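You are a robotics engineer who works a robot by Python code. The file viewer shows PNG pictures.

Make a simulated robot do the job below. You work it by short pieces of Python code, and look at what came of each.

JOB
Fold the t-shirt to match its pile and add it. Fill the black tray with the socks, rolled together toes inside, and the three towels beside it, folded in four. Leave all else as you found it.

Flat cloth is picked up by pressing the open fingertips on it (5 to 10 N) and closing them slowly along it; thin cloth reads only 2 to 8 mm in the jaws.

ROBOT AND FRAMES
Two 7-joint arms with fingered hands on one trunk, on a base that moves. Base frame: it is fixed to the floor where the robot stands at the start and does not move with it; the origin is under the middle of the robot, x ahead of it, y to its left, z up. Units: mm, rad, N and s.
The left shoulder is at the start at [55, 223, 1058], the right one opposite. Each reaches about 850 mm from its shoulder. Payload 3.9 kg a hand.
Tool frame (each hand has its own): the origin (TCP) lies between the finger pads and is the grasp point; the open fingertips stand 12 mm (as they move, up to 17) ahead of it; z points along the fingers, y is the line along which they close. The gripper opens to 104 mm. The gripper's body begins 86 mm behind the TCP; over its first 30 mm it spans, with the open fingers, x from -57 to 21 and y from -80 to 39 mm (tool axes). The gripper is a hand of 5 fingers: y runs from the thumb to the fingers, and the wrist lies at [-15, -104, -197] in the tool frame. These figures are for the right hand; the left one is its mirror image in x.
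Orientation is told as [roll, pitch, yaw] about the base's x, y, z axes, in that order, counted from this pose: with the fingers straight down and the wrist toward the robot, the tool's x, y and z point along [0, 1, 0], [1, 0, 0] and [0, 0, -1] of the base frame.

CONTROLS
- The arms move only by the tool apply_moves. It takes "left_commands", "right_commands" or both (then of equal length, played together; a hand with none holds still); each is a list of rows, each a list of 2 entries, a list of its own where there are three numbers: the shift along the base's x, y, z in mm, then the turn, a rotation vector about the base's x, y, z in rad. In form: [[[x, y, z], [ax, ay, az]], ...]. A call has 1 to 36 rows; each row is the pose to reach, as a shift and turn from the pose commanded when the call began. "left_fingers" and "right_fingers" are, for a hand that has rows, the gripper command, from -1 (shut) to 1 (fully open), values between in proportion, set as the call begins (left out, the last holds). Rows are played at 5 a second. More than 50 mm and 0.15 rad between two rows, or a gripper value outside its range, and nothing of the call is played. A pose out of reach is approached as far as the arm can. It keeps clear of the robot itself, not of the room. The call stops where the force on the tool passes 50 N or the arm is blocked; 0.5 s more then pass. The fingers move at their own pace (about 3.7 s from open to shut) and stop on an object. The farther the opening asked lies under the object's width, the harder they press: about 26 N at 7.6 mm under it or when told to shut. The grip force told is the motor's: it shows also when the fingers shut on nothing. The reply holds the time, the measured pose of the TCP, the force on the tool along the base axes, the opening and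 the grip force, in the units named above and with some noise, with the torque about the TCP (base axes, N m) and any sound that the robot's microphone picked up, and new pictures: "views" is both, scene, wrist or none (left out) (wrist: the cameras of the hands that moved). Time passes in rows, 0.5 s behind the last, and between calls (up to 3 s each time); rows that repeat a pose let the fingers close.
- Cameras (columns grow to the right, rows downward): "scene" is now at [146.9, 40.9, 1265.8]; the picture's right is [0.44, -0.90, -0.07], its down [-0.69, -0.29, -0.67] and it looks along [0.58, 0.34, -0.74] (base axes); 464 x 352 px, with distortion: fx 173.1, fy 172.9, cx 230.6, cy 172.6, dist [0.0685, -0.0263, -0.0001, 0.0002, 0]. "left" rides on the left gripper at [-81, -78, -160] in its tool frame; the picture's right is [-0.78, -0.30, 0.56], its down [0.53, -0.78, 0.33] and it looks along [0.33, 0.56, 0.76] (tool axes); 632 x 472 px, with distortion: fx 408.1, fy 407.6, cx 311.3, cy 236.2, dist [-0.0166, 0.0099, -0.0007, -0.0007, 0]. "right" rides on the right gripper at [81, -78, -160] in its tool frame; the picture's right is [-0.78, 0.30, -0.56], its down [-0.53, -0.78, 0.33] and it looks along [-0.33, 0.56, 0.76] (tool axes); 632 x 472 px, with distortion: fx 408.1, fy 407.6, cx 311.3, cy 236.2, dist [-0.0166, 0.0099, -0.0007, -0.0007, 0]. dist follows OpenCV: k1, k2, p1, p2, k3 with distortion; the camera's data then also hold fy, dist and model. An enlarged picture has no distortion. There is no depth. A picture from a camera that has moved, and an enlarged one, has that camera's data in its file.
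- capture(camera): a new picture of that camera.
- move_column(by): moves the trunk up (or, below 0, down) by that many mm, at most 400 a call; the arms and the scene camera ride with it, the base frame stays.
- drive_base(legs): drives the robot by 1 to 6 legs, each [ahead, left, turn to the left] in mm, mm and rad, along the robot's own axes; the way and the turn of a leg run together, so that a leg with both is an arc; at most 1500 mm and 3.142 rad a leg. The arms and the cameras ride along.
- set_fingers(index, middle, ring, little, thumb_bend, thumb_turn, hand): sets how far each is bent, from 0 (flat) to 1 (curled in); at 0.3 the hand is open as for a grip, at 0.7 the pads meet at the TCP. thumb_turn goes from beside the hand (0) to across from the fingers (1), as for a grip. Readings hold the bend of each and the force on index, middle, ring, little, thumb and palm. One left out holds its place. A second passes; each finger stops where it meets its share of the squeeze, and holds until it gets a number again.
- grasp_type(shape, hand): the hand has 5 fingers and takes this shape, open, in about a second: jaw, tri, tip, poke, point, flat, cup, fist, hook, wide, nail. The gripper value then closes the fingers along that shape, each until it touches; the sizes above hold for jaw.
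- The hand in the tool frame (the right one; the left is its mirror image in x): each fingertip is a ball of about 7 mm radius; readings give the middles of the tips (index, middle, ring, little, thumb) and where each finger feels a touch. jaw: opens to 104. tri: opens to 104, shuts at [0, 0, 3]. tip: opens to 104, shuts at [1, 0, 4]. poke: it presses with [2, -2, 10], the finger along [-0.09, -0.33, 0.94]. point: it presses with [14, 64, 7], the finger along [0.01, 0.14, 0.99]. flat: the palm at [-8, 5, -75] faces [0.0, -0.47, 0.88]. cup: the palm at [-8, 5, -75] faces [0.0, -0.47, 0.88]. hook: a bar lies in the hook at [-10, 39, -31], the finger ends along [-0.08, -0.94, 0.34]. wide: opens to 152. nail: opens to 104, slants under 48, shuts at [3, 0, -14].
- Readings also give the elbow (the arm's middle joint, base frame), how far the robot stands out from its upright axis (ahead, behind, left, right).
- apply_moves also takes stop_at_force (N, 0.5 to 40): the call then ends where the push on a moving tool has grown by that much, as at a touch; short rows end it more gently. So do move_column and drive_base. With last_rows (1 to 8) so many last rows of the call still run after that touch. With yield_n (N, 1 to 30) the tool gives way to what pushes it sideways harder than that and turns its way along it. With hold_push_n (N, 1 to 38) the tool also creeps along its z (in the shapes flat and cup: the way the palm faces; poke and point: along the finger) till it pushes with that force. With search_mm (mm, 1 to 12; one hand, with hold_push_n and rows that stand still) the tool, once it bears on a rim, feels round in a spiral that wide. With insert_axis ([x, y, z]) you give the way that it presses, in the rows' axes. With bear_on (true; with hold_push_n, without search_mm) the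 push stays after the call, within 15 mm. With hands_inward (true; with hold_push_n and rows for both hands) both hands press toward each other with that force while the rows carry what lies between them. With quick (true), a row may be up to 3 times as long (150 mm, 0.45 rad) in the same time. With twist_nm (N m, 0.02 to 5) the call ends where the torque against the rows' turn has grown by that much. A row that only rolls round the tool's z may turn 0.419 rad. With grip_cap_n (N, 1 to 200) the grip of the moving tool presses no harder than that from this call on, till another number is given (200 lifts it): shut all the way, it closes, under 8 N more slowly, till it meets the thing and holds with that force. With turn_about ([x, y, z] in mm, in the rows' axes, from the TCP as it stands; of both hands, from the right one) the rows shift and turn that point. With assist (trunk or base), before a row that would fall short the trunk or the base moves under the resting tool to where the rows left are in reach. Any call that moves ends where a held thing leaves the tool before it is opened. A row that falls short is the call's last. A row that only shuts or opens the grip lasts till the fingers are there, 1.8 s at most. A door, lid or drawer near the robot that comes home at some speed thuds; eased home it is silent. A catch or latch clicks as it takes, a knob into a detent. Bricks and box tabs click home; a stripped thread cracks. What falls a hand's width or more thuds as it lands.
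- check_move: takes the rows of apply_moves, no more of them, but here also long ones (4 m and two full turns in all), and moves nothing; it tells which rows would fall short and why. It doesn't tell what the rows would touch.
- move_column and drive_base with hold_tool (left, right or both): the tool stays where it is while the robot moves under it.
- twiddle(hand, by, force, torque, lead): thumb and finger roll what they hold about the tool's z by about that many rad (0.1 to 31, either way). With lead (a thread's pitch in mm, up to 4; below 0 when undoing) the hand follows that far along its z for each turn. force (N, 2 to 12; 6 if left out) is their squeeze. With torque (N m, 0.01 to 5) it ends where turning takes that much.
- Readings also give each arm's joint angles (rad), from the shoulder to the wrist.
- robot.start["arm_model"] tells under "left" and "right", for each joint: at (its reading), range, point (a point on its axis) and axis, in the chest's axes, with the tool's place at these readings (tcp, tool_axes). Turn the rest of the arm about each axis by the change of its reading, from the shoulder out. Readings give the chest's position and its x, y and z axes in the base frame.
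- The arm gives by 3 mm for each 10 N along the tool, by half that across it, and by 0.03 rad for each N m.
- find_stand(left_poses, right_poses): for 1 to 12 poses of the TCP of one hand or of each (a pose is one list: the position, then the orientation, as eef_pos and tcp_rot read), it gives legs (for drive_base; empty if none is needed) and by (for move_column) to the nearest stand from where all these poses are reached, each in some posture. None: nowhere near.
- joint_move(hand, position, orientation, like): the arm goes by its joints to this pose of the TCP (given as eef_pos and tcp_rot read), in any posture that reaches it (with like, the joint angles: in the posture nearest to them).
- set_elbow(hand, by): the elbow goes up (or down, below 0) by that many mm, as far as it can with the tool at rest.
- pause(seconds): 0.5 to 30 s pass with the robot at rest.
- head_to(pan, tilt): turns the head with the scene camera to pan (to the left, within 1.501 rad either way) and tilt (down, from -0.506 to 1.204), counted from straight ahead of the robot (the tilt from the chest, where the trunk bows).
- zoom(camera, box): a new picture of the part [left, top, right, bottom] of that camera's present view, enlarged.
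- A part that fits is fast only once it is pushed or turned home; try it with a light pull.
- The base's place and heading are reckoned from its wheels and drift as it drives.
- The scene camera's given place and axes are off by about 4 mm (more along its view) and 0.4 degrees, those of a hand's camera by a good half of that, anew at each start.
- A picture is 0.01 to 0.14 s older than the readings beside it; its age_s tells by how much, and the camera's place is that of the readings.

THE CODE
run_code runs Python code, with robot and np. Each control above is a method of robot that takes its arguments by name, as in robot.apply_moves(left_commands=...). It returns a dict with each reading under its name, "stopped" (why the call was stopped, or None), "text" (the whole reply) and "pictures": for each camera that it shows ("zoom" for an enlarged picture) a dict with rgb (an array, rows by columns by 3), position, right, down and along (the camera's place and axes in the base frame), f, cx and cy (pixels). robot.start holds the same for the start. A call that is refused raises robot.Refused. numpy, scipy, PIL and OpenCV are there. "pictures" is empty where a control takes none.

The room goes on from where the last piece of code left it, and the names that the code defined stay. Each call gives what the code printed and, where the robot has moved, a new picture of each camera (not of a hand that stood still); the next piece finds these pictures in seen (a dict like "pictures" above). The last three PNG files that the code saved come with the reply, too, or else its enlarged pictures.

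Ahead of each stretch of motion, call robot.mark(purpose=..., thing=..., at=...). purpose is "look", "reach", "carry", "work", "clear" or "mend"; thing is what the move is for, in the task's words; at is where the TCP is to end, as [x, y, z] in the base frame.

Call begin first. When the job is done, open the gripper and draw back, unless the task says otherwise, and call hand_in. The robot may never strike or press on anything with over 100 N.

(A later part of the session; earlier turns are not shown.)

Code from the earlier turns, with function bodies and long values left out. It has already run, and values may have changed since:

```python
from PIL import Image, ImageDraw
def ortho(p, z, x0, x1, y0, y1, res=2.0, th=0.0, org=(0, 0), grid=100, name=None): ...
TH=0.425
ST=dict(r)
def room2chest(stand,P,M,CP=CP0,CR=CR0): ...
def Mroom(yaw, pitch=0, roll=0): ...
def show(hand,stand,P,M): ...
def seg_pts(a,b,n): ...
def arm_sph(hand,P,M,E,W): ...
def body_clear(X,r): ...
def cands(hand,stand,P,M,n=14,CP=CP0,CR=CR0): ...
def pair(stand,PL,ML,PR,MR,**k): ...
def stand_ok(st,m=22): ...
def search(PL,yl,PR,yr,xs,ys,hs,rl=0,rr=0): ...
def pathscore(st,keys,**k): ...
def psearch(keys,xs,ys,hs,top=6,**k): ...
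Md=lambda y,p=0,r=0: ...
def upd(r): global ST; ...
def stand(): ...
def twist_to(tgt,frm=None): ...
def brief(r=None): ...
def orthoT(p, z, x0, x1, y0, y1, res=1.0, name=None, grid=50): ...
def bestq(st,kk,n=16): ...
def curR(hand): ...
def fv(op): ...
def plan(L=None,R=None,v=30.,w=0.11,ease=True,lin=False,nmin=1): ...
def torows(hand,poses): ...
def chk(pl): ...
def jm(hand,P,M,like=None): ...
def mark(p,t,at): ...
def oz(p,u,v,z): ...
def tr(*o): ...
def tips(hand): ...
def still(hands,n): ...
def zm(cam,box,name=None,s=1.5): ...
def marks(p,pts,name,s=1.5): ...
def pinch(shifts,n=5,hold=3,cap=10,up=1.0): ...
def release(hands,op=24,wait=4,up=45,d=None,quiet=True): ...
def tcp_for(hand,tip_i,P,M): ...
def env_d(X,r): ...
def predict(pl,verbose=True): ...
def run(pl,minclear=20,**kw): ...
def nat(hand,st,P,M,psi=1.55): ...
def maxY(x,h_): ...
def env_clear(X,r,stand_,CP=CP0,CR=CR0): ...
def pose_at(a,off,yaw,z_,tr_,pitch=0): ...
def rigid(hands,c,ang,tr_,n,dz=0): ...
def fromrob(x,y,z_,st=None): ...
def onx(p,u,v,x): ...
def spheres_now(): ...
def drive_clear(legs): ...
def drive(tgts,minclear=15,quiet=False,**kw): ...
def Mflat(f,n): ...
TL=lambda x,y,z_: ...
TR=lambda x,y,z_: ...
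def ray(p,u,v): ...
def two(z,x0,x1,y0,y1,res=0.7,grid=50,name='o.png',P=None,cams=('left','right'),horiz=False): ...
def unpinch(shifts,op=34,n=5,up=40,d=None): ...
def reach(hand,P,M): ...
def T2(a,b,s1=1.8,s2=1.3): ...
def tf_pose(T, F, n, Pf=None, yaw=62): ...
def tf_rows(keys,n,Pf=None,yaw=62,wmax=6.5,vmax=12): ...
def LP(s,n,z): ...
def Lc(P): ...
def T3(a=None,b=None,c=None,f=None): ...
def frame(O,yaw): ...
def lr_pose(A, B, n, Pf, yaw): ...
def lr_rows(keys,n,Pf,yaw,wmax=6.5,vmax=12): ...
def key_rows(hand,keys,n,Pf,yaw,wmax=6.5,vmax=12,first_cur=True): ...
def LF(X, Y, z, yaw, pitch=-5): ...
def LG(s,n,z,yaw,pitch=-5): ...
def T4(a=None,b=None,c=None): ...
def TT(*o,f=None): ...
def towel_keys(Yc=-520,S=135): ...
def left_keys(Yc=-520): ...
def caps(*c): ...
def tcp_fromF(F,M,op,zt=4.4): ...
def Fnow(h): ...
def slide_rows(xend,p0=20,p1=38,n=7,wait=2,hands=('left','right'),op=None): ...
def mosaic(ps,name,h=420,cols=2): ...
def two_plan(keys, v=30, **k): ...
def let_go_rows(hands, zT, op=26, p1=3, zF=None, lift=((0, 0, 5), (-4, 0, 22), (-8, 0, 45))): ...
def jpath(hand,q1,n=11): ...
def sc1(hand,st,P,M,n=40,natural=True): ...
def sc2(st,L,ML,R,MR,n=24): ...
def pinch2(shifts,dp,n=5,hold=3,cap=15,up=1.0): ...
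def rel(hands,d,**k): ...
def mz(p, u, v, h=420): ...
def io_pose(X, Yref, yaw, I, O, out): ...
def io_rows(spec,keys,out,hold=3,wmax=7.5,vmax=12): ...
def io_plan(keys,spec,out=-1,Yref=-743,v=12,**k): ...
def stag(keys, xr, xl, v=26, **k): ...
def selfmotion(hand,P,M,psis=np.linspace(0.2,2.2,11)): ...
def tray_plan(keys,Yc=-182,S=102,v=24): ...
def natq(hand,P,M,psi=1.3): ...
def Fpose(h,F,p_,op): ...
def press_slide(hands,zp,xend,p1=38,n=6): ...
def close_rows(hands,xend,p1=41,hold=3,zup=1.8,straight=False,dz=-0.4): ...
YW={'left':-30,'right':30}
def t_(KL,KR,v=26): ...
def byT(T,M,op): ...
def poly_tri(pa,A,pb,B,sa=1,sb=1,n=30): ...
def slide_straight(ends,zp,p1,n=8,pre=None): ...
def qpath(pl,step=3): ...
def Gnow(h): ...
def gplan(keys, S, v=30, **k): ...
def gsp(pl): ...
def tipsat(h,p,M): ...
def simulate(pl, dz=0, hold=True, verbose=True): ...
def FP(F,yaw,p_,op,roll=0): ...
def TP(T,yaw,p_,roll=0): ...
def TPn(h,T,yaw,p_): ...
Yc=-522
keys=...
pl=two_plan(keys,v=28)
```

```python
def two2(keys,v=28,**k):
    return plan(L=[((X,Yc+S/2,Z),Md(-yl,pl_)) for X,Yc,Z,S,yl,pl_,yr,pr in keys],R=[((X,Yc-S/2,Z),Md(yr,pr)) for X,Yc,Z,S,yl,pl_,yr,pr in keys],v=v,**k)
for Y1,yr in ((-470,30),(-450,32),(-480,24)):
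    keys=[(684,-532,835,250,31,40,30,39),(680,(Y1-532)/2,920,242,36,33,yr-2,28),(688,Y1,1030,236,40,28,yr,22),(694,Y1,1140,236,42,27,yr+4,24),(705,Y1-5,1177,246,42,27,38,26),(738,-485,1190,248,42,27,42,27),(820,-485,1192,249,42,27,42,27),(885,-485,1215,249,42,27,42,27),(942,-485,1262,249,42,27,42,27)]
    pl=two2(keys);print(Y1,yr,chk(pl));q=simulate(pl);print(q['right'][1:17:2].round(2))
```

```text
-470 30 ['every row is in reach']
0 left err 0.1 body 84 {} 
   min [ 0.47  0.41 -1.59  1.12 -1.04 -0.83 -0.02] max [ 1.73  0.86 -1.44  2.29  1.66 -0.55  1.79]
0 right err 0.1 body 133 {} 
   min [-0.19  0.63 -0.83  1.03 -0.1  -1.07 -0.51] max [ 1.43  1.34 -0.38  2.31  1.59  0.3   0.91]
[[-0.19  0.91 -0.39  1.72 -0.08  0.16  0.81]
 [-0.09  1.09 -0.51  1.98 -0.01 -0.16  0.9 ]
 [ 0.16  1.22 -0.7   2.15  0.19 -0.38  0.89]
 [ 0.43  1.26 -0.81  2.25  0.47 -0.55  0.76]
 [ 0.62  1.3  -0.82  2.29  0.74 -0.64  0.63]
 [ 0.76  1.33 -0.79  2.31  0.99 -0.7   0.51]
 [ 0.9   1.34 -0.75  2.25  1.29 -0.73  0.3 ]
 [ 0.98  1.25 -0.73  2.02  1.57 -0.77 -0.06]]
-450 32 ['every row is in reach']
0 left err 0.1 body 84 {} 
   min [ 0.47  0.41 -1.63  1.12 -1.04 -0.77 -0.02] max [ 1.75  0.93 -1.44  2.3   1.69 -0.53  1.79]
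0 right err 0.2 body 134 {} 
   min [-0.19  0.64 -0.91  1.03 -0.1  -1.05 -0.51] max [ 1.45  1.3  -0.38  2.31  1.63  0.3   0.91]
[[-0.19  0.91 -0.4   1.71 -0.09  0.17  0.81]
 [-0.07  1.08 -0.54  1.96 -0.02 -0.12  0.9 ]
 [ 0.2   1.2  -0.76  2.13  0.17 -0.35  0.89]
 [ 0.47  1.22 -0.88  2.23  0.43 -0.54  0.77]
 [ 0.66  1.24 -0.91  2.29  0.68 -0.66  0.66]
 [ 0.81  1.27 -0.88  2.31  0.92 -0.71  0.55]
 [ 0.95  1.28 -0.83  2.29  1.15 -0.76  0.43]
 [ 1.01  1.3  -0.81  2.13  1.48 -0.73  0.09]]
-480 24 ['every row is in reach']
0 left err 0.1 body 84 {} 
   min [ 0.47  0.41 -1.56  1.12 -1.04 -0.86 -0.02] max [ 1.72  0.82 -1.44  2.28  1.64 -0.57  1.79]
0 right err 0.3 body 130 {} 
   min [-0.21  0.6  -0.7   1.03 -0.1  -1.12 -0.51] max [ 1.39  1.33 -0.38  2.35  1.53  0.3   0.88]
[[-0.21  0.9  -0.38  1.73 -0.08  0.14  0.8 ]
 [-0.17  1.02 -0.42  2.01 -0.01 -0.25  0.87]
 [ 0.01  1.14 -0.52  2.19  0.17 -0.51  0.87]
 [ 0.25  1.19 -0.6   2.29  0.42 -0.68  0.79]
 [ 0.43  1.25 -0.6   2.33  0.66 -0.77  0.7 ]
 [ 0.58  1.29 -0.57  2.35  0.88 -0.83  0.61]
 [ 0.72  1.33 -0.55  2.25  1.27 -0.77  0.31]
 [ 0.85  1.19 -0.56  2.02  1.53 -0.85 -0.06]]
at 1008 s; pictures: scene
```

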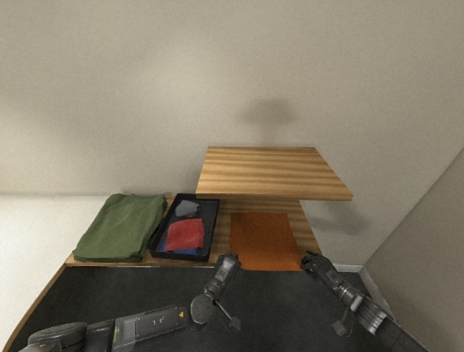

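```python
Yc=-475
keys=[(684,-532,835,250,31,40,30,39),(680,-504,920,243,36,33,28,28),(688,Yc,1030,238,40,28,30,22),(694,Yc,1140,240,42,27,34,24),(703,Yc,1177,246,42,27,39,26)]
pl=two2(keys)
mark('work','orange towel',pl['left'][-1][0])
r=run(pl,minclear=10)
ps=caps('left','right','scene');zs=zm('scene',[170,150,340,290],'c.png',2)
```

```text
["left joints allow a turn about the tool's z of: [0.349, -2.094]", "right joints allow a turn about the tool's z of: [2.443, -3.316]", 'stops so far: 2, the hardest at 82 N']
L [ 703.6 -351.5 1175.9] ypr [-42.  27.   0.] F [ 0.4 -0.1  0.3] open 0.0 grip 14.3 ff [0.1, 0.1, 0.0, 0.0, 0.0, 0.0] q [ 1.58  0.85 -1.49  2.26  0.75 -0.84  1.02] elb [ 509.   77. 1284.]
R [ 702.3 -598.6 1173.9] ypr [39. 25.  0.] F [ 0.   0.5 -1. ] open 0.0 grip 14.9 ff [0.0, 0.1, 0.0, 0.0, 0.1, 0.1] q [ 0.87  1.35 -0.7   2.21  1.42 -0.72  0.18] elb [ 351. -919. 1239.]
stand 266 -377 0.2 chest z 1279.4 t 1012.4
at 1014 s; pictures: scene, right, left, c.png
```

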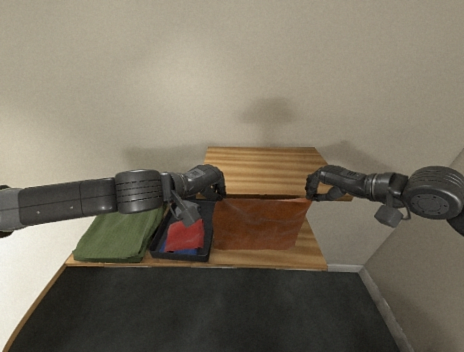

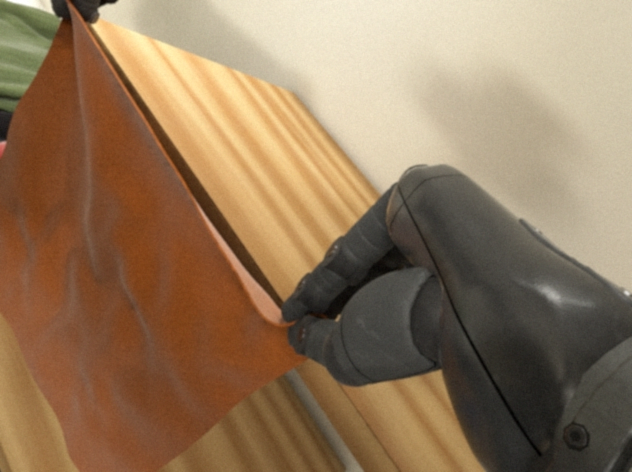

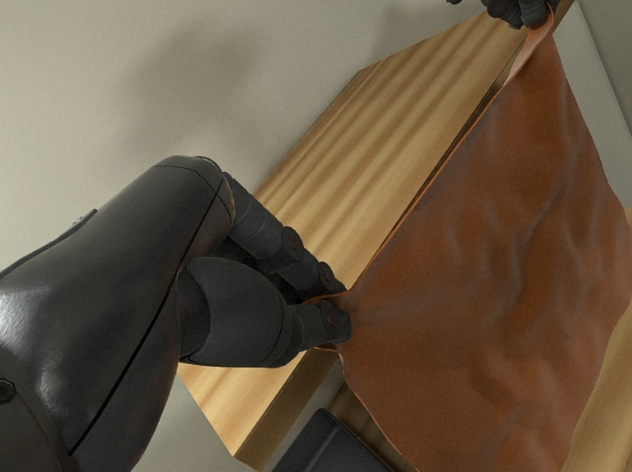

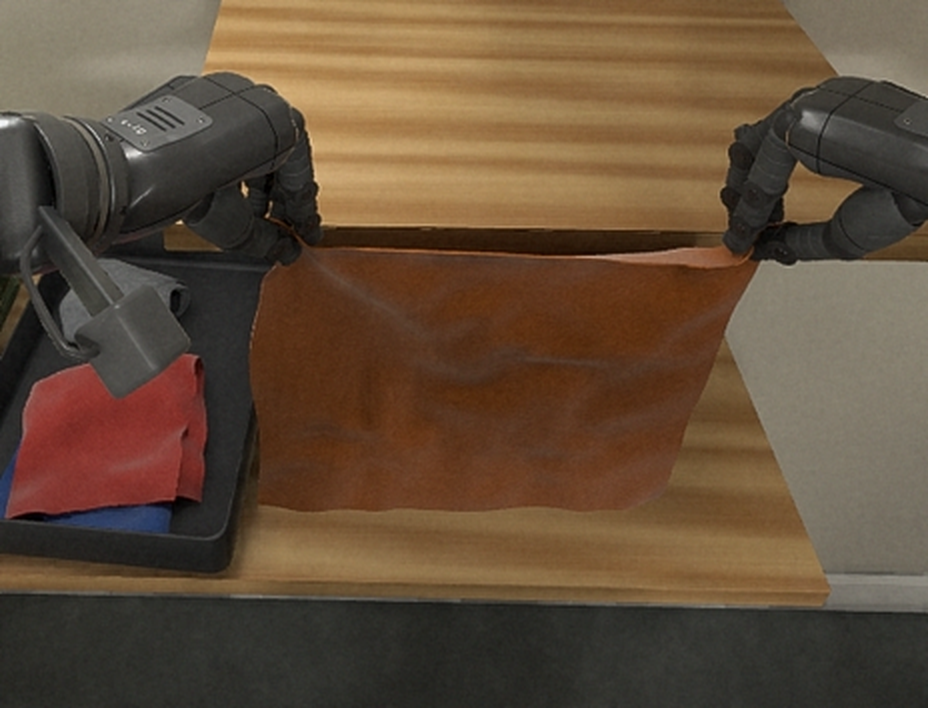

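```python
keys=[(738,Yc,1190,248,42,27,42,27),(820,Yc,1192,249,42,27,42,27),(885,Yc,1215,249,42,27,42,27),(942,Yc,1262,249,42,27,42,27)]
pl=two2(keys,v=24)
mark('work','orange towel',pl['left'][-1][0])
r=run(pl)
ps=caps('left','right','scene');zs=zm('scene',[195,110,345,220],'c.png',2)
```

```text
["left joints allow a turn about the tool's z of: [0.698, -2.094]", "right joints allow a turn about the tool's z of: [2.443, -0.524]", 'stops so far: 2, the hardest at 82 N']
L [ 942.5 -351.1 1261.5] ypr [-42.  27.  -0.] F [ 0.3 -0.7  0.2] open 0.0 grip 14.9 ff [0.0, 0.0, 0.1, 0.1, 0.0, 0.1] q [ 1.71  0.43 -1.45  1.15  1.64 -0.68 -0.02] elb [ 580.  -35. 1326.]
R [ 941.9 -600.2 1262.3] ypr [42. 27.  0.] F [-0.3  0.6 -0.4] open 0.0 grip 14.9 ff [0.0, 0.0, 0.0, 0.1, 0.0, 0.1] q [ 1.4   0.63 -0.77  1.08  1.55 -1.07 -0.47] elb [ 549. -783. 1249.]
stand 266 -377 0.2 chest z 1279.4 t 1017.3
at 1017 s; pictures: scene, right, left, c.png
```

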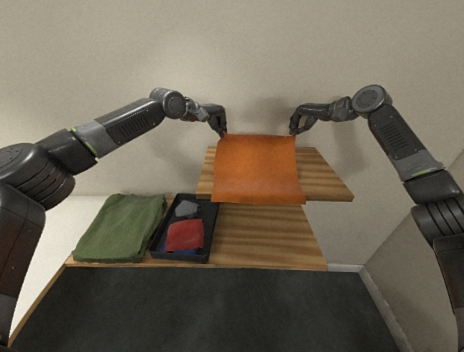

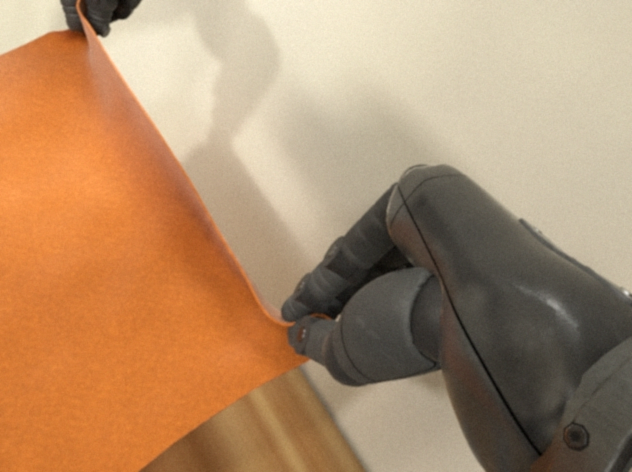

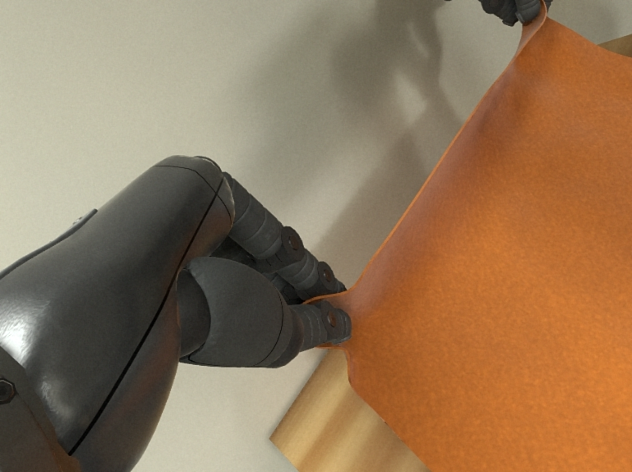

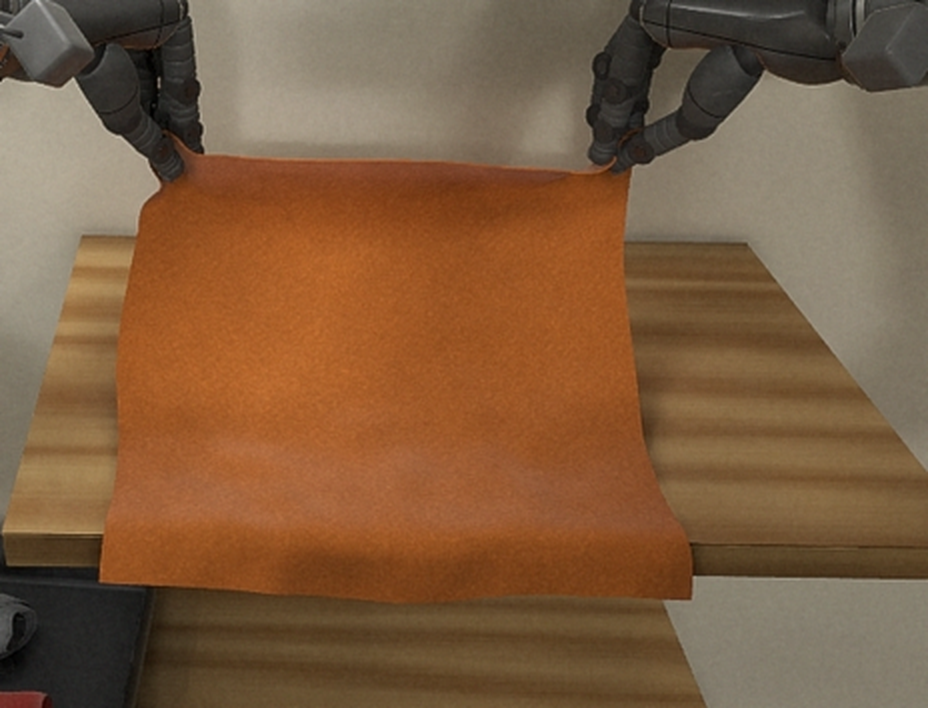

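```python
pl=two2([(963,Yc,1259,249,42,28,42,28)],v=10)
r=run(pl,hold=1)
ps=caps('scene');zs=zm('scene',[200,160,320,215],'c.png',2)
ortho(zs,1132,700,900,-660,-290,res=0.4,th=TH,grid=20,name='a.png')
```

```text
["left joints allow a turn about the tool's z of: [0.524, -1.92]", "right joints allow a turn about the tool's z of: [2.269, -0.349]", 'stops so far: 2, the hardest at 82 N']
L [ 962.3 -350.4 1259.7] ypr [-42.  28.  -0.] F [ 0.  -0.7  0.2] open 0.0 grip 14.7 ff [0.1, 0.1, 0.0, 0.1, 0.0, 0.0] q [ 1.7   0.39 -1.44  1.04  1.69 -0.65 -0.11] elb [ 585.  -49. 1323.]
R [ 963.3 -599.3 1259.4] ypr [42. 28. -0.] F [-0.2  0.5 -0.6] open 0.0 grip 15.5 ff [0.0, 0.0, 0.1, 0.0, 0.0, 0.0] q [ 1.43  0.57 -0.77  0.95  1.56 -1.07 -0.55] elb [ 561. -766. 1255.]
stand 266 -377 0.2 chest z 1279.4 t 1019.3
at 1019 s; pictures: scene, right, left, c.png, a.png
```

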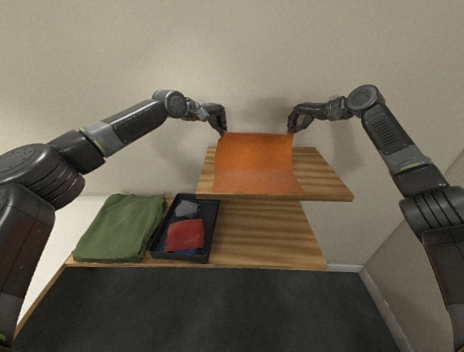

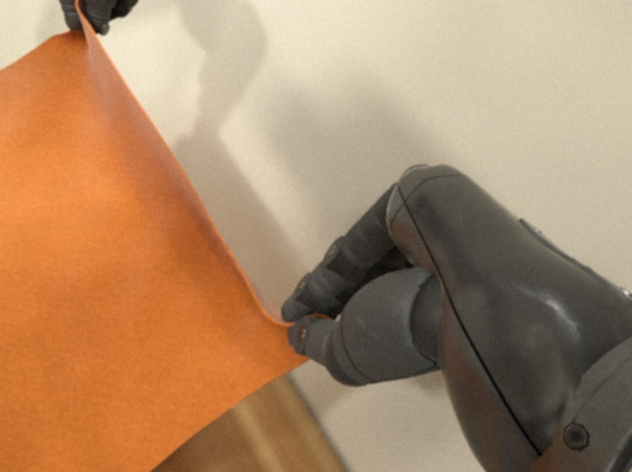

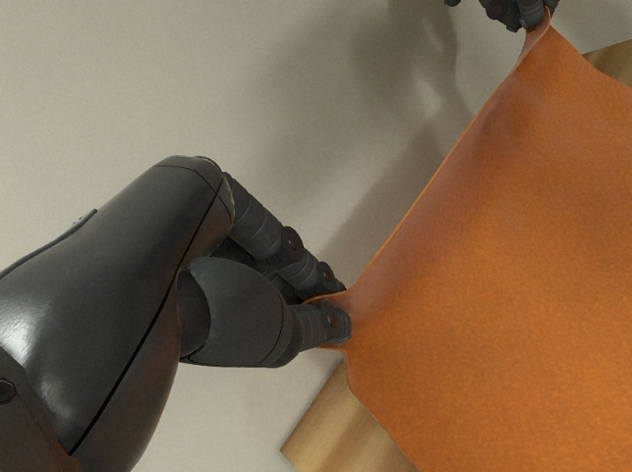

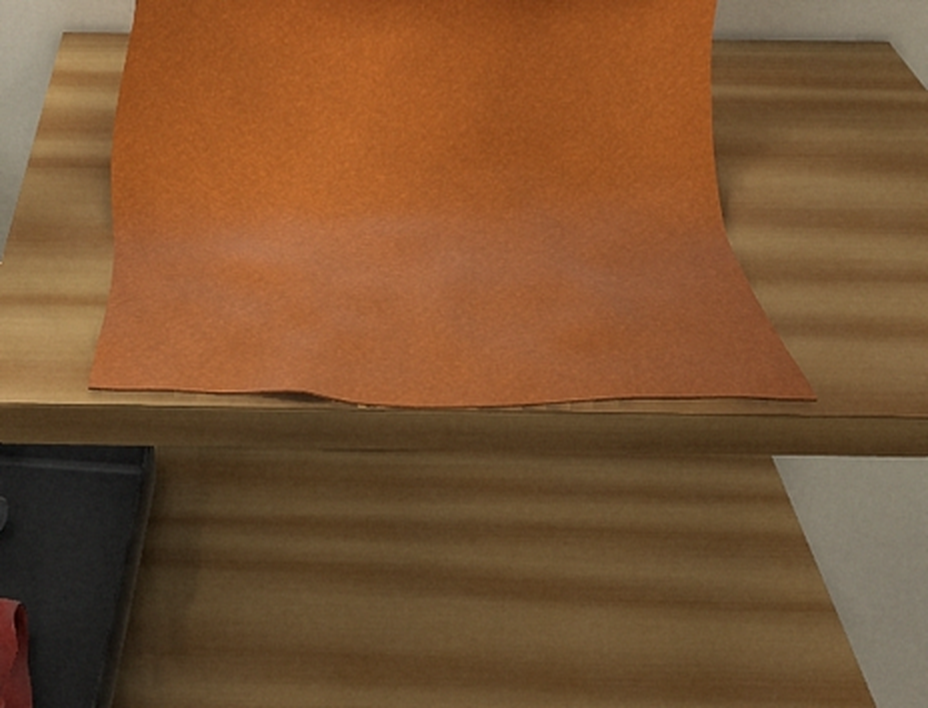

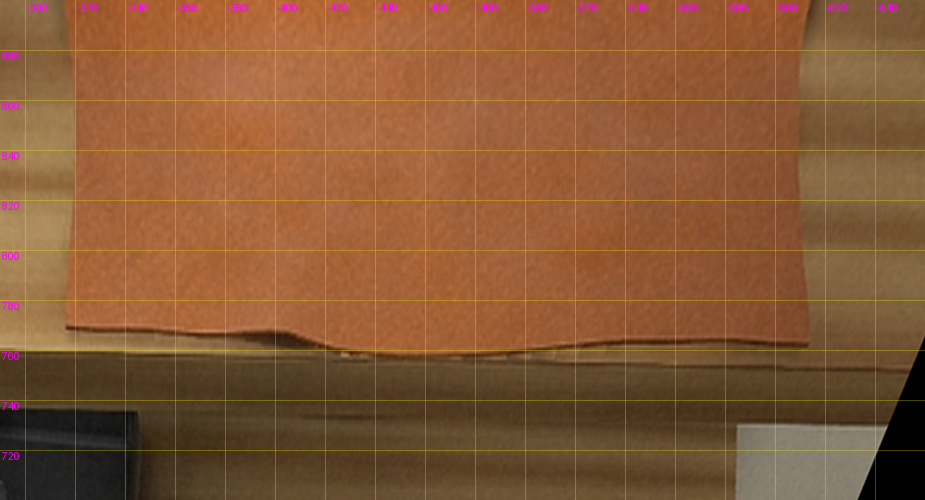

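```python
brief()
pl_,pr_,ps_=caps('left','right','scene')
mosaic([pl_,pr_,ps_],'m.png',h=472)
ortho(ps_,1135,700,1080,-780,-240,res=0.6,th=TH,grid=50,name='o.png')
```

```text
L [ 962.3 -350.4 1259.7] ypr [-42.  28.  -0.] F [ 0.  -0.7  0.2] open 0.0 grip 14.7 ff [0.1, 0.1, 0.0, 0.1, 0.0, 0.0] q [ 1.7   0.39 -1.44  1.04  1.69 -0.65 -0.11] elb [ 585.  -49. 1323.]
R [ 963.3 -599.3 1259.4] ypr [42. 28. -0.] F [-0.2  0.5 -0.6] open 0.0 grip 15.5 ff [0.0, 0.0, 0.1, 0.0, 0.0, 0.0] q [ 1.43  0.57 -0.77  0.95  1.56 -1.07 -0.55] elb [ 561. -766. 1255.]
stand 266 -377 0.2 chest z 1279.4 t 1019.3
at 1019 s; pictures: m.png, o.png
```

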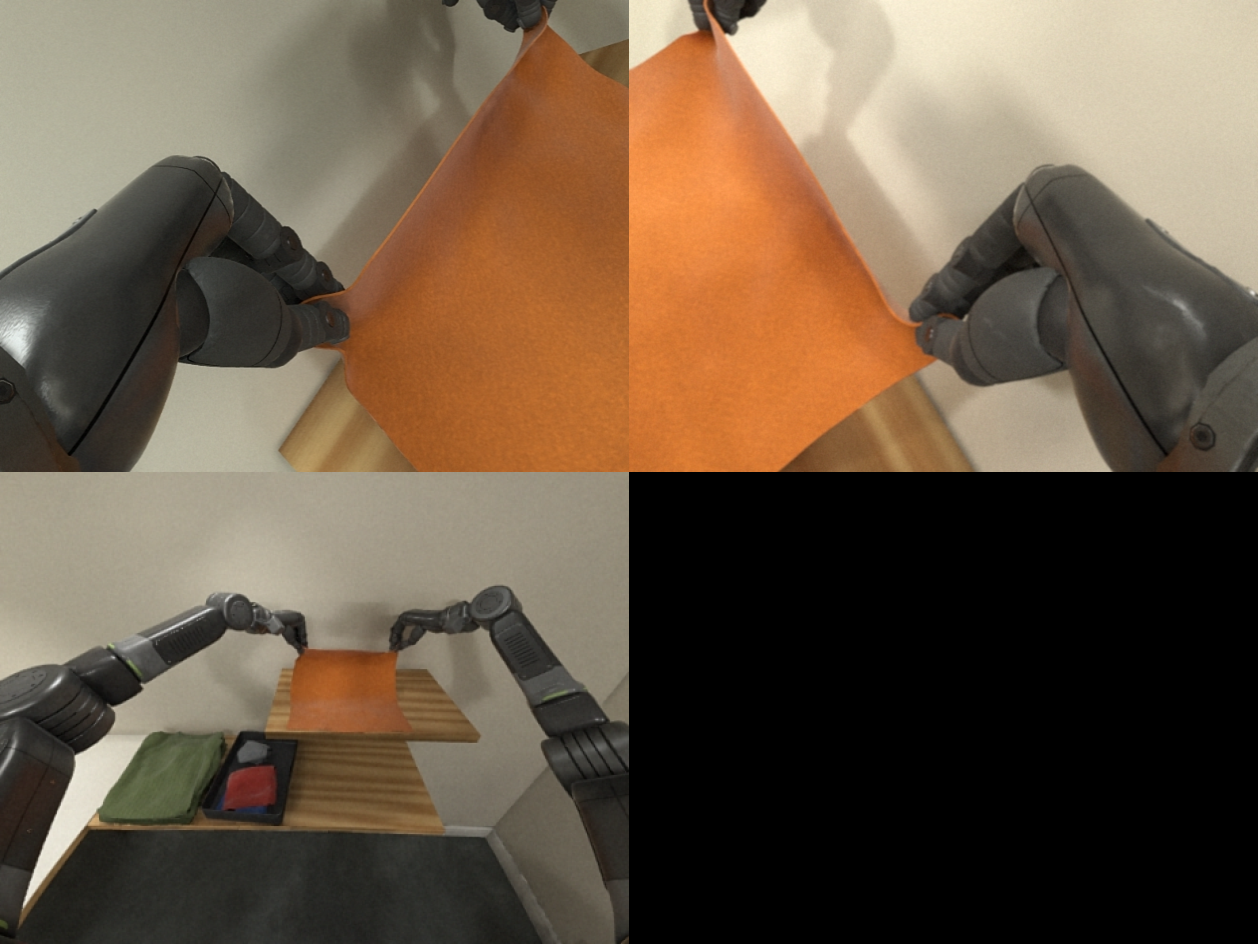

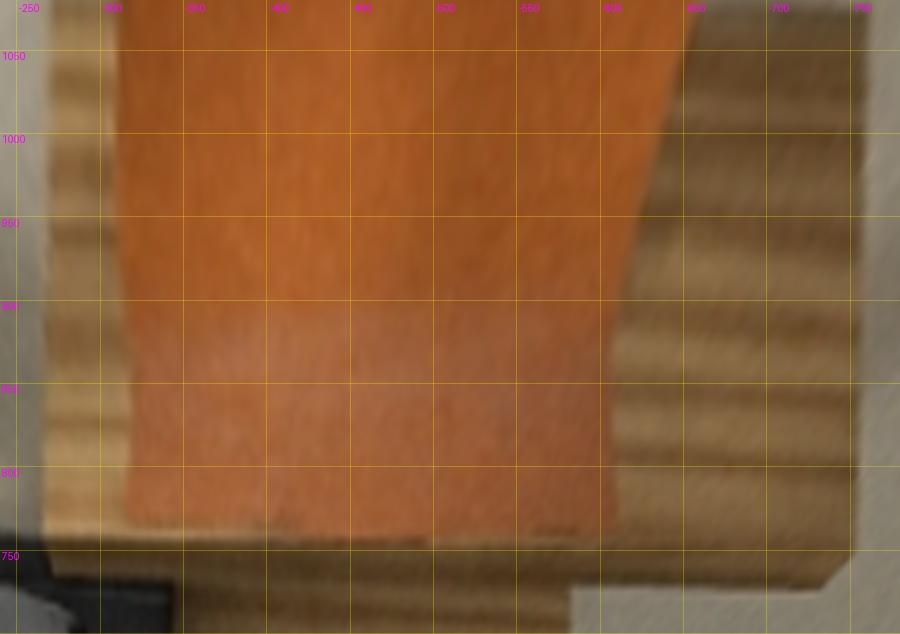

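```python
import linecache
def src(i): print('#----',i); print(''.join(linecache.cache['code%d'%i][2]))
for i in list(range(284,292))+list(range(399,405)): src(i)
```

```text
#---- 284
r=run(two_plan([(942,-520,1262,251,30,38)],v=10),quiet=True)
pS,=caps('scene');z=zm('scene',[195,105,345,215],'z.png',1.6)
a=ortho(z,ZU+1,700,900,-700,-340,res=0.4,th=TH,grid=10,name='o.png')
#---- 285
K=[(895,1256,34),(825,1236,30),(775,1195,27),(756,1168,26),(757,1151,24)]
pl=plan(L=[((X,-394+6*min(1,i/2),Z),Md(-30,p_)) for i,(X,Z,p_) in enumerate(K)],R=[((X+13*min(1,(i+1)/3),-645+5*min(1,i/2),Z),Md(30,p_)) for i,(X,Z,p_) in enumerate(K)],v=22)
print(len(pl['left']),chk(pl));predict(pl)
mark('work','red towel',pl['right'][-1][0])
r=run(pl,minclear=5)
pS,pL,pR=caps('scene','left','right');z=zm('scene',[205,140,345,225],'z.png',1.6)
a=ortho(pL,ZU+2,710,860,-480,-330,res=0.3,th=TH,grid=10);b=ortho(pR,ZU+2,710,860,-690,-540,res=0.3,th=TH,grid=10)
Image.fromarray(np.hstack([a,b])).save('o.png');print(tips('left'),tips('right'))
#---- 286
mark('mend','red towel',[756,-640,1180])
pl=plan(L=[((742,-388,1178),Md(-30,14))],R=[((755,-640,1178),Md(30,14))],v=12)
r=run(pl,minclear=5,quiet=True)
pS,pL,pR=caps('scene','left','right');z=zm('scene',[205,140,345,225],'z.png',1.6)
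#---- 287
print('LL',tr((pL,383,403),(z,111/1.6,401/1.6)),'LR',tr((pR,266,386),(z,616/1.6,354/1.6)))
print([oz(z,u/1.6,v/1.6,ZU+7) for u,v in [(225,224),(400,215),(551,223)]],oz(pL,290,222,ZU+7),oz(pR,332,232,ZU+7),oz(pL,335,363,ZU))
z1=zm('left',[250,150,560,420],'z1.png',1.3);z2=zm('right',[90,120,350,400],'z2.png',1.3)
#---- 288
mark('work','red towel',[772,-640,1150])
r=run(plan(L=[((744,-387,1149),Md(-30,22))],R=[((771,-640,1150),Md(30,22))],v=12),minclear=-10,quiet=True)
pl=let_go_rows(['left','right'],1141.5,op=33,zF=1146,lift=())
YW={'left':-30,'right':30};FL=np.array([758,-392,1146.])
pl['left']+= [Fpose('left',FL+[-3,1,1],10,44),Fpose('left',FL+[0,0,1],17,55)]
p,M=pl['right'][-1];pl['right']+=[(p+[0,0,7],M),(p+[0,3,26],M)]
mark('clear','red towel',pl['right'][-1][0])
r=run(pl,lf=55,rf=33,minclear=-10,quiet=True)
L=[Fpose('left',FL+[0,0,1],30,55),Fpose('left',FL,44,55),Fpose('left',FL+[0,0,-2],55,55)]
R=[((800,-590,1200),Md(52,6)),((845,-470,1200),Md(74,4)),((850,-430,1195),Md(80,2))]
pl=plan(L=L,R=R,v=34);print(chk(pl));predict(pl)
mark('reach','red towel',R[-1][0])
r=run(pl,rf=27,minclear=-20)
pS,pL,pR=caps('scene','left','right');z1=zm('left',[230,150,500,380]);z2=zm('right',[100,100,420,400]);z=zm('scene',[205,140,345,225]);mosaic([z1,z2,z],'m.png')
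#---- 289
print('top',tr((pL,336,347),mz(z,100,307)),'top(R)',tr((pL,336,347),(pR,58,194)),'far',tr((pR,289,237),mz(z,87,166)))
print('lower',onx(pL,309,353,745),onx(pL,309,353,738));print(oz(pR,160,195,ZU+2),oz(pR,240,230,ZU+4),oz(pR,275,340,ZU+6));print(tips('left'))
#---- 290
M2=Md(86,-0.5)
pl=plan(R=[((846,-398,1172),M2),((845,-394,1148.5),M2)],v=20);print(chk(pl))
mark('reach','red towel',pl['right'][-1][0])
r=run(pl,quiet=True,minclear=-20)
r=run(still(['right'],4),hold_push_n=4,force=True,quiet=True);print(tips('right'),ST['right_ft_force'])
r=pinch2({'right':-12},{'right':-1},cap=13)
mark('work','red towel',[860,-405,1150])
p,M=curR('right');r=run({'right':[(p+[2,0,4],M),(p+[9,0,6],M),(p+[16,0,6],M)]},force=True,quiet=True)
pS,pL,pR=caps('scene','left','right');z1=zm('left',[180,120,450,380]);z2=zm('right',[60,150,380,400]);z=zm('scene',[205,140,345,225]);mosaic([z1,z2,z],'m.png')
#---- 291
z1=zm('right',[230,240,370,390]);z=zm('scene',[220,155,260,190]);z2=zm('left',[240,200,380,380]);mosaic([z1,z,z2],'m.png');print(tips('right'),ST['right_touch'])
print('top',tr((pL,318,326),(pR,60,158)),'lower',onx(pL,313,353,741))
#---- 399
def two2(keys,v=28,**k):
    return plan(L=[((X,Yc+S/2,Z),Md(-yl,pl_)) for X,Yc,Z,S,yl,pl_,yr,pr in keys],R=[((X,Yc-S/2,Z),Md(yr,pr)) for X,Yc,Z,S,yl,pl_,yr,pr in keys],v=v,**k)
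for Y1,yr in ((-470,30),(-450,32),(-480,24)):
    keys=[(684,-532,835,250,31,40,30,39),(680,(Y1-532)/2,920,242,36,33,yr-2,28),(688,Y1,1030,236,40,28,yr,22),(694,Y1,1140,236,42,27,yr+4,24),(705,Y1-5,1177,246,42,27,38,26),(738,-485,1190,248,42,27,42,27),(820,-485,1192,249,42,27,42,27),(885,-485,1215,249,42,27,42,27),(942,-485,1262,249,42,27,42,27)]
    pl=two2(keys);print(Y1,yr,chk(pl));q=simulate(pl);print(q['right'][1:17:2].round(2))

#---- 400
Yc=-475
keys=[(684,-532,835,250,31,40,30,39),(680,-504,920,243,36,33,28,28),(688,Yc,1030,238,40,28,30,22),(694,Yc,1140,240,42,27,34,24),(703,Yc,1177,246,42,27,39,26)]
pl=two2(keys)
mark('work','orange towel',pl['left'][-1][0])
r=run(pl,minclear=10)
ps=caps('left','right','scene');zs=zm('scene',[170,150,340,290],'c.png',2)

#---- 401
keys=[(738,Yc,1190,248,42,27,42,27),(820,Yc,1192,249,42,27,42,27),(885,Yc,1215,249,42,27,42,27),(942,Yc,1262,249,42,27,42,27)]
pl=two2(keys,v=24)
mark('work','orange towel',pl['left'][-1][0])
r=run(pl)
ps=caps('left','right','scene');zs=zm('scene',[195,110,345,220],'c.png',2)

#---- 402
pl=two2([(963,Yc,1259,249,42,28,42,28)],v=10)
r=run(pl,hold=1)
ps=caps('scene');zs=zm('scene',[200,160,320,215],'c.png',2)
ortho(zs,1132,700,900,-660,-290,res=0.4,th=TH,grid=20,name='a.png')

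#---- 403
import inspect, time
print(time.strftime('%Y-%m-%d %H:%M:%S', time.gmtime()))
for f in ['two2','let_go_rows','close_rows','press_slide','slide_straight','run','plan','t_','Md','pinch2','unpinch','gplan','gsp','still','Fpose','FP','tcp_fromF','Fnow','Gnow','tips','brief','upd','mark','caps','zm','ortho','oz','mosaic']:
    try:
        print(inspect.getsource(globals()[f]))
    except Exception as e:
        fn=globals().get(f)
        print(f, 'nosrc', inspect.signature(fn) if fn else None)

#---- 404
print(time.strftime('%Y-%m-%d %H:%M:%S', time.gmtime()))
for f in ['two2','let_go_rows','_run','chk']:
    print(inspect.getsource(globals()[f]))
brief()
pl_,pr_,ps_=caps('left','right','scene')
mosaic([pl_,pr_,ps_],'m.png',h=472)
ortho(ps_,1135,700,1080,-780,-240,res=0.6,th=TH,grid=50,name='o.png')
at 1019 s; pictures: none, as the robot has not moved
```

```python
a=ortho(pl_,1133,760,1060,-420,-240,res=0.5,th=TH,grid=20);b=ortho(pr_,1133,760,1060,-720,-540,res=0.5,th=TH,grid=20)
Image.fromarray(np.hstack([a,b])).save('o.png')
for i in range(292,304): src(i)
```

```text
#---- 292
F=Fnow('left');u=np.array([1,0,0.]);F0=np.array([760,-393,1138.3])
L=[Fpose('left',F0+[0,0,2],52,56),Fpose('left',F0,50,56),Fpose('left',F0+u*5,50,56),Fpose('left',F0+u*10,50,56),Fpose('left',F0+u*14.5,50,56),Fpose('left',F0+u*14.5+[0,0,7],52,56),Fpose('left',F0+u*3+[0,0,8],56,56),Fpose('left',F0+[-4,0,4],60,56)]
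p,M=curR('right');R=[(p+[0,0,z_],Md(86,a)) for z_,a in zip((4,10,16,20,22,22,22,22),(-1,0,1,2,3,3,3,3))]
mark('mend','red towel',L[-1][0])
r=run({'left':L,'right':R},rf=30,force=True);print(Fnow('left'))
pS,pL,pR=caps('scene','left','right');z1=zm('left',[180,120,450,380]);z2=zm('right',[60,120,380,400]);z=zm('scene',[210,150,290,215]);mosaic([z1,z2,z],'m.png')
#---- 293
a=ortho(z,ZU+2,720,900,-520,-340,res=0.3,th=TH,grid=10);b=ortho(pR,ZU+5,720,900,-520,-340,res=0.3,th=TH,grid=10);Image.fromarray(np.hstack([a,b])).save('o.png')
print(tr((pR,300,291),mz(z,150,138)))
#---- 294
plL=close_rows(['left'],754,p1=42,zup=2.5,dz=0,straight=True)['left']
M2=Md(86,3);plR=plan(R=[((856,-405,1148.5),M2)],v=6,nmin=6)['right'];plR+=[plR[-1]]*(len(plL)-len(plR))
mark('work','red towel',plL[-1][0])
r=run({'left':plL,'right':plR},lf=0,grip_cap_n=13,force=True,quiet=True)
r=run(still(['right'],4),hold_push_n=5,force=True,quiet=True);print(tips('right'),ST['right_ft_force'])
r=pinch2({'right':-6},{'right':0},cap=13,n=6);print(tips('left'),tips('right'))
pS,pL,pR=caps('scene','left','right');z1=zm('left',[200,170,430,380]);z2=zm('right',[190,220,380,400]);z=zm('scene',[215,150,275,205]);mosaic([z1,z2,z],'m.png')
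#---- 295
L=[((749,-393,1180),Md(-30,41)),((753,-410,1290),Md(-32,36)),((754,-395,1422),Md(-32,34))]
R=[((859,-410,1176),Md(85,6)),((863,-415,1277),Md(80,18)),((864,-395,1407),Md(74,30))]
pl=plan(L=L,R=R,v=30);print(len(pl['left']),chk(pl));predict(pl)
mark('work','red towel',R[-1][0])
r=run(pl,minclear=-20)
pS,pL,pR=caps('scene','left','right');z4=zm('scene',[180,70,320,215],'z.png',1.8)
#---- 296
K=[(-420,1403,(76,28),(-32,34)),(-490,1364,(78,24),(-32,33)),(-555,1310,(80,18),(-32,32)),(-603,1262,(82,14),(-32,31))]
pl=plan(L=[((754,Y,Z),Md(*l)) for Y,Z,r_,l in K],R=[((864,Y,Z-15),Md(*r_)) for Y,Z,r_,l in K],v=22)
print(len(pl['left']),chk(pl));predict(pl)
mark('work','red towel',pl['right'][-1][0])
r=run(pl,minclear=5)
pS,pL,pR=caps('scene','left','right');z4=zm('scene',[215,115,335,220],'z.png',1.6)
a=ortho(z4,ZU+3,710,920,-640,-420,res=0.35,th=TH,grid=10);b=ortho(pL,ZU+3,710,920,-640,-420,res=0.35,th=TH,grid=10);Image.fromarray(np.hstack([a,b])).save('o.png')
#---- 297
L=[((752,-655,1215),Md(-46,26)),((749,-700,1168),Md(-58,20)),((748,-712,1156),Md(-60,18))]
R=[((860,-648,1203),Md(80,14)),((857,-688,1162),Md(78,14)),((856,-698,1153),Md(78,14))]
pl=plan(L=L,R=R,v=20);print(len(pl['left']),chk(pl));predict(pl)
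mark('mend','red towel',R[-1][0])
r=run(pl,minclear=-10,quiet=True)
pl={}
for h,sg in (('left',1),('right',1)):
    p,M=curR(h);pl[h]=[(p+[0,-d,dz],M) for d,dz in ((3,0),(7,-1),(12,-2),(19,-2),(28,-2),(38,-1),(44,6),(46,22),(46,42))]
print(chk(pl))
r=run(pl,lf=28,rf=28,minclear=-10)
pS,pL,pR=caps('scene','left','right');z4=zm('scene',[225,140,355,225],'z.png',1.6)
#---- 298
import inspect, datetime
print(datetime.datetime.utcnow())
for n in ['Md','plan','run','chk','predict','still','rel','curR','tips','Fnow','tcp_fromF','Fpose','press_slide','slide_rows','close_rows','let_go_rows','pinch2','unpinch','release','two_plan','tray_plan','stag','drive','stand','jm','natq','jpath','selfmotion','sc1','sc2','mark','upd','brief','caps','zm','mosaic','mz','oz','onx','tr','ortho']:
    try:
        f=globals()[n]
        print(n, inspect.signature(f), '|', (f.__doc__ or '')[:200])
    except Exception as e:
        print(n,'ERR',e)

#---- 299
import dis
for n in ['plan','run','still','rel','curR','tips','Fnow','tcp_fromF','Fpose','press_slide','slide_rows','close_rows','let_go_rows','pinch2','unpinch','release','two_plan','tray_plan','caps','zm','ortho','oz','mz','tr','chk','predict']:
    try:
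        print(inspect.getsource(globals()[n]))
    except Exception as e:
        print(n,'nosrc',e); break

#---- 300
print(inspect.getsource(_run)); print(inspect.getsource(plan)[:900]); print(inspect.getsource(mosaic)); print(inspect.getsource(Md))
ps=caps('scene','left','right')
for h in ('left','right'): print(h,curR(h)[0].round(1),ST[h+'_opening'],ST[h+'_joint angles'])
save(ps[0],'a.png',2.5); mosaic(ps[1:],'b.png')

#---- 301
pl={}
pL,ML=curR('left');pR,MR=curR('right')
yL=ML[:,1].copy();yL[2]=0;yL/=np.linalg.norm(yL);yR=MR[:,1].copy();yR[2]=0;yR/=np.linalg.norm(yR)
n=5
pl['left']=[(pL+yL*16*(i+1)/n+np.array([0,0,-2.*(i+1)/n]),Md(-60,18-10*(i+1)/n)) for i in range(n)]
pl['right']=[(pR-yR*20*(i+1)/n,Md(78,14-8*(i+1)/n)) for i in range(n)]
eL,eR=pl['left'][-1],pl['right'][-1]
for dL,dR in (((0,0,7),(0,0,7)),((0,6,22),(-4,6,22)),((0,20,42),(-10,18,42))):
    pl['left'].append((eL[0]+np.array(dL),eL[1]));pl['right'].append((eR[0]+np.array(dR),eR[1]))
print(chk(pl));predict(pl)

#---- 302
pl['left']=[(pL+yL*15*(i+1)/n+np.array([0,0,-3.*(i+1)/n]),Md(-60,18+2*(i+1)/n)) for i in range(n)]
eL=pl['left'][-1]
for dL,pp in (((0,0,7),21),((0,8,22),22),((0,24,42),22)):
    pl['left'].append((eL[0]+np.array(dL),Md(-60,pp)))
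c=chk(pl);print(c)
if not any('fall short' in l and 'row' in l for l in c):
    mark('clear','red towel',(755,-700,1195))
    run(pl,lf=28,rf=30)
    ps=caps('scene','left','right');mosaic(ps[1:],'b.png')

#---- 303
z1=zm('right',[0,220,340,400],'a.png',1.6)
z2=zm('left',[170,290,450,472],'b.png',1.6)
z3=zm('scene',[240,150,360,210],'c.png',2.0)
at 1019 s; pictures: o.png
```

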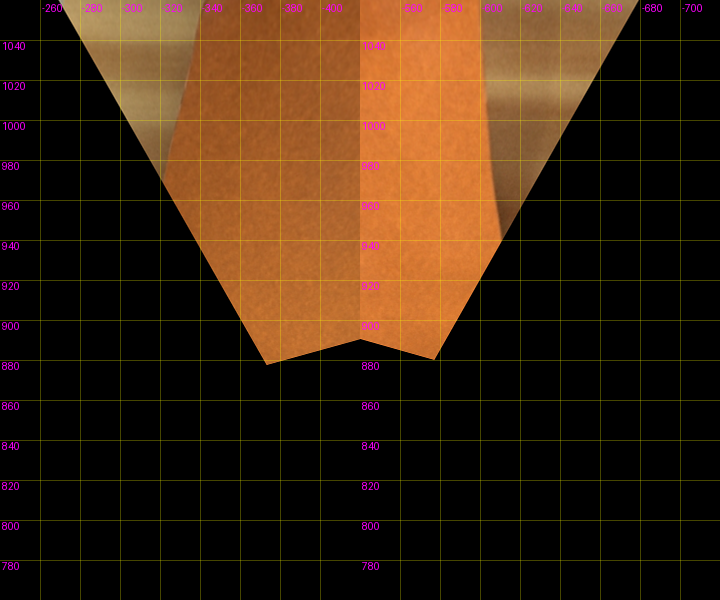

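```python
Yc=-468
keys=[(914,-473,1256,249,39,29,39,29),(846,-470,1236,249,35,28,35,28),(797,Yc,1196,249,32,26,32,26),(781,Yc,1170,249,30,24,30,24)]
pl=two2(keys,v=22);print(chk(pl));predict(pl)
mark('work','orange towel',pl['right'][-1][0])
r=run(pl,minclear=5)
pS,pL,pR=caps('scene','left','right');z=zm('scene',[195,140,335,225],'z.png',1.6)
a=ortho(pL,1133,720,860,-410,-270,res=0.3,th=TH,grid=10);b=ortho(pR,1133,720,860,-670,-530,res=0.3,th=TH,grid=10)
Image.fromarray(np.hstack([a,b])).save('o.png');print(tips('left'),tips('right'))
```

```text
['every row is in reach']
pred left {} elbow end [ 538.   44. 1310.] q [ 1.69  0.72 -1.62  2.03  0.75 -0.89  1.13]
pred right {} elbow end [ 428. -888. 1205.] q [ 1.03  1.09 -0.8   2.03  1.13 -0.91  0.36]
["left joints allow a turn about the tool's z of: [0.524, -2.269]", "right joints allow a turn about the tool's z of: [2.443, -3.316]", 'stops so far: 2, the hardest at 82 N']
L [ 780.8 -343.6 1170.2] ypr [-30.  24.   0.] F [-0.  -0.3  0.4] open 0.0 grip 15.4 ff [0.1, 0.1, 0.0, 0.1, 0.0, 0.1] q [ 1.68  0.72 -1.61  2.03  0.75 -0.9   1.12] elb [ 536.   45. 1308.]
R [ 780.4 -592.8 1169.8] ypr [30. 24.  0.] F [ 0.4  1.2 -0.2] open 0.0 grip 15.0 ff [0.1, 0.0, 0.0, 0.0, 0.1, 0.1] q [ 1.03  1.1  -0.81  2.02  1.15 -0.89  0.34] elb [ 423. -887. 1209.]
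stand 266 -377 0.2 chest z 1279.4 t 1022.0
[[ 780.2 -352.5 1166.9]
 [ 786.2 -334.  1167.5]
 [ 795.  -319.7 1170.5]
 [ 798.6 -304.  1181.6]
 [ 774.5 -342.5 1161.9]] [[ 779.4 -590.5 1166.9]
 [ 792.3 -601.1 1165.4]
 [ 793.4 -617.4 1169.8]
 [ 830.6 -613.3 1196.4]
 [ 777.7 -600.8 1163.2]]
at 1022 s; pictures: scene, right, left, z.png, o.png
```

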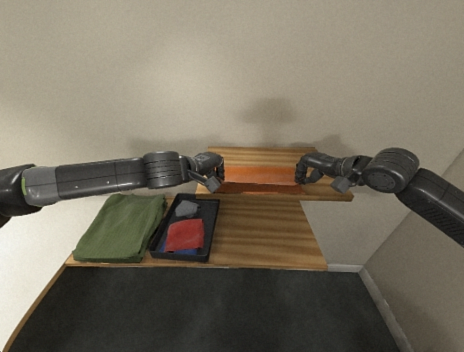

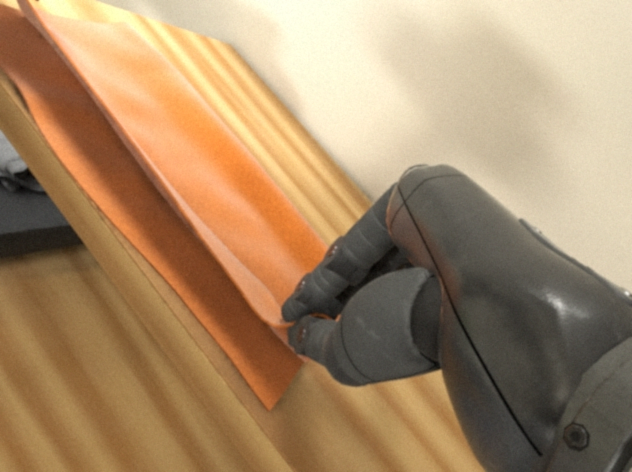

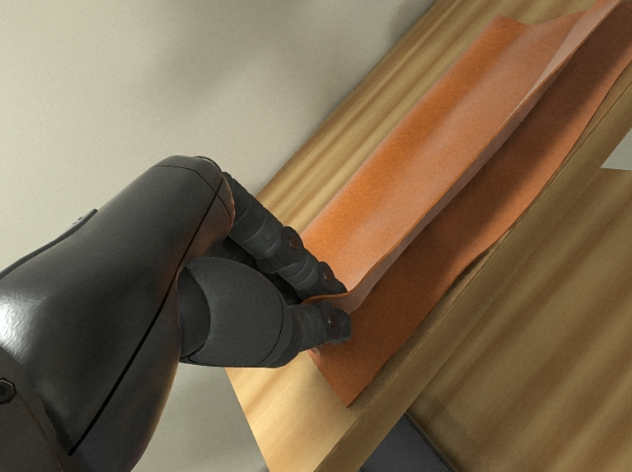

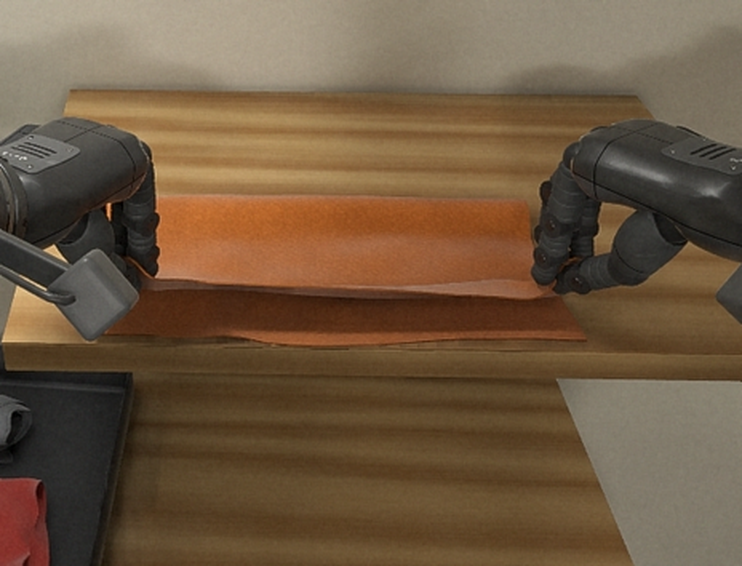

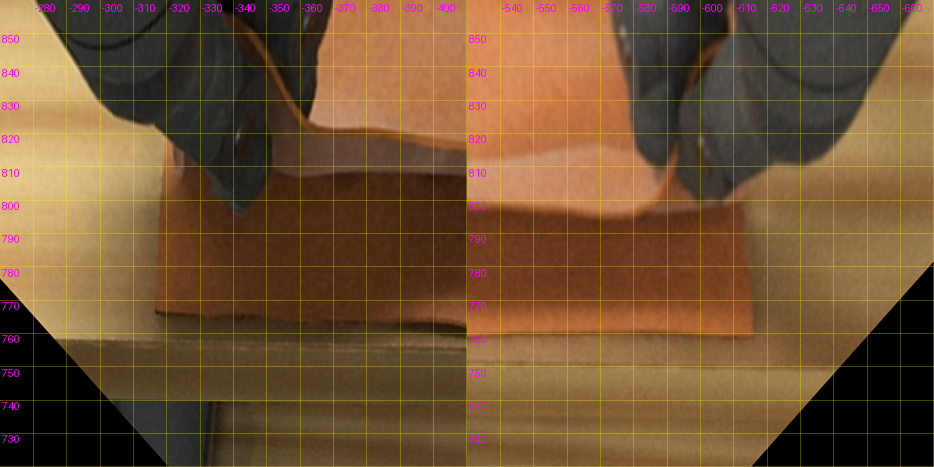

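```python
z1=zm('left',[270,265,380,375],'z1.png',1.2);z2=zm('right',[250,270,360,380],'z2.png',1.2)
z3=zm('left',[540,0,632,90]);z4=zm('right',[0,0,92,90]);mosaic([z3,z4],'m.png')
```

```text
at 1022 s; pictures: z1.png, z2.png, m.png
```

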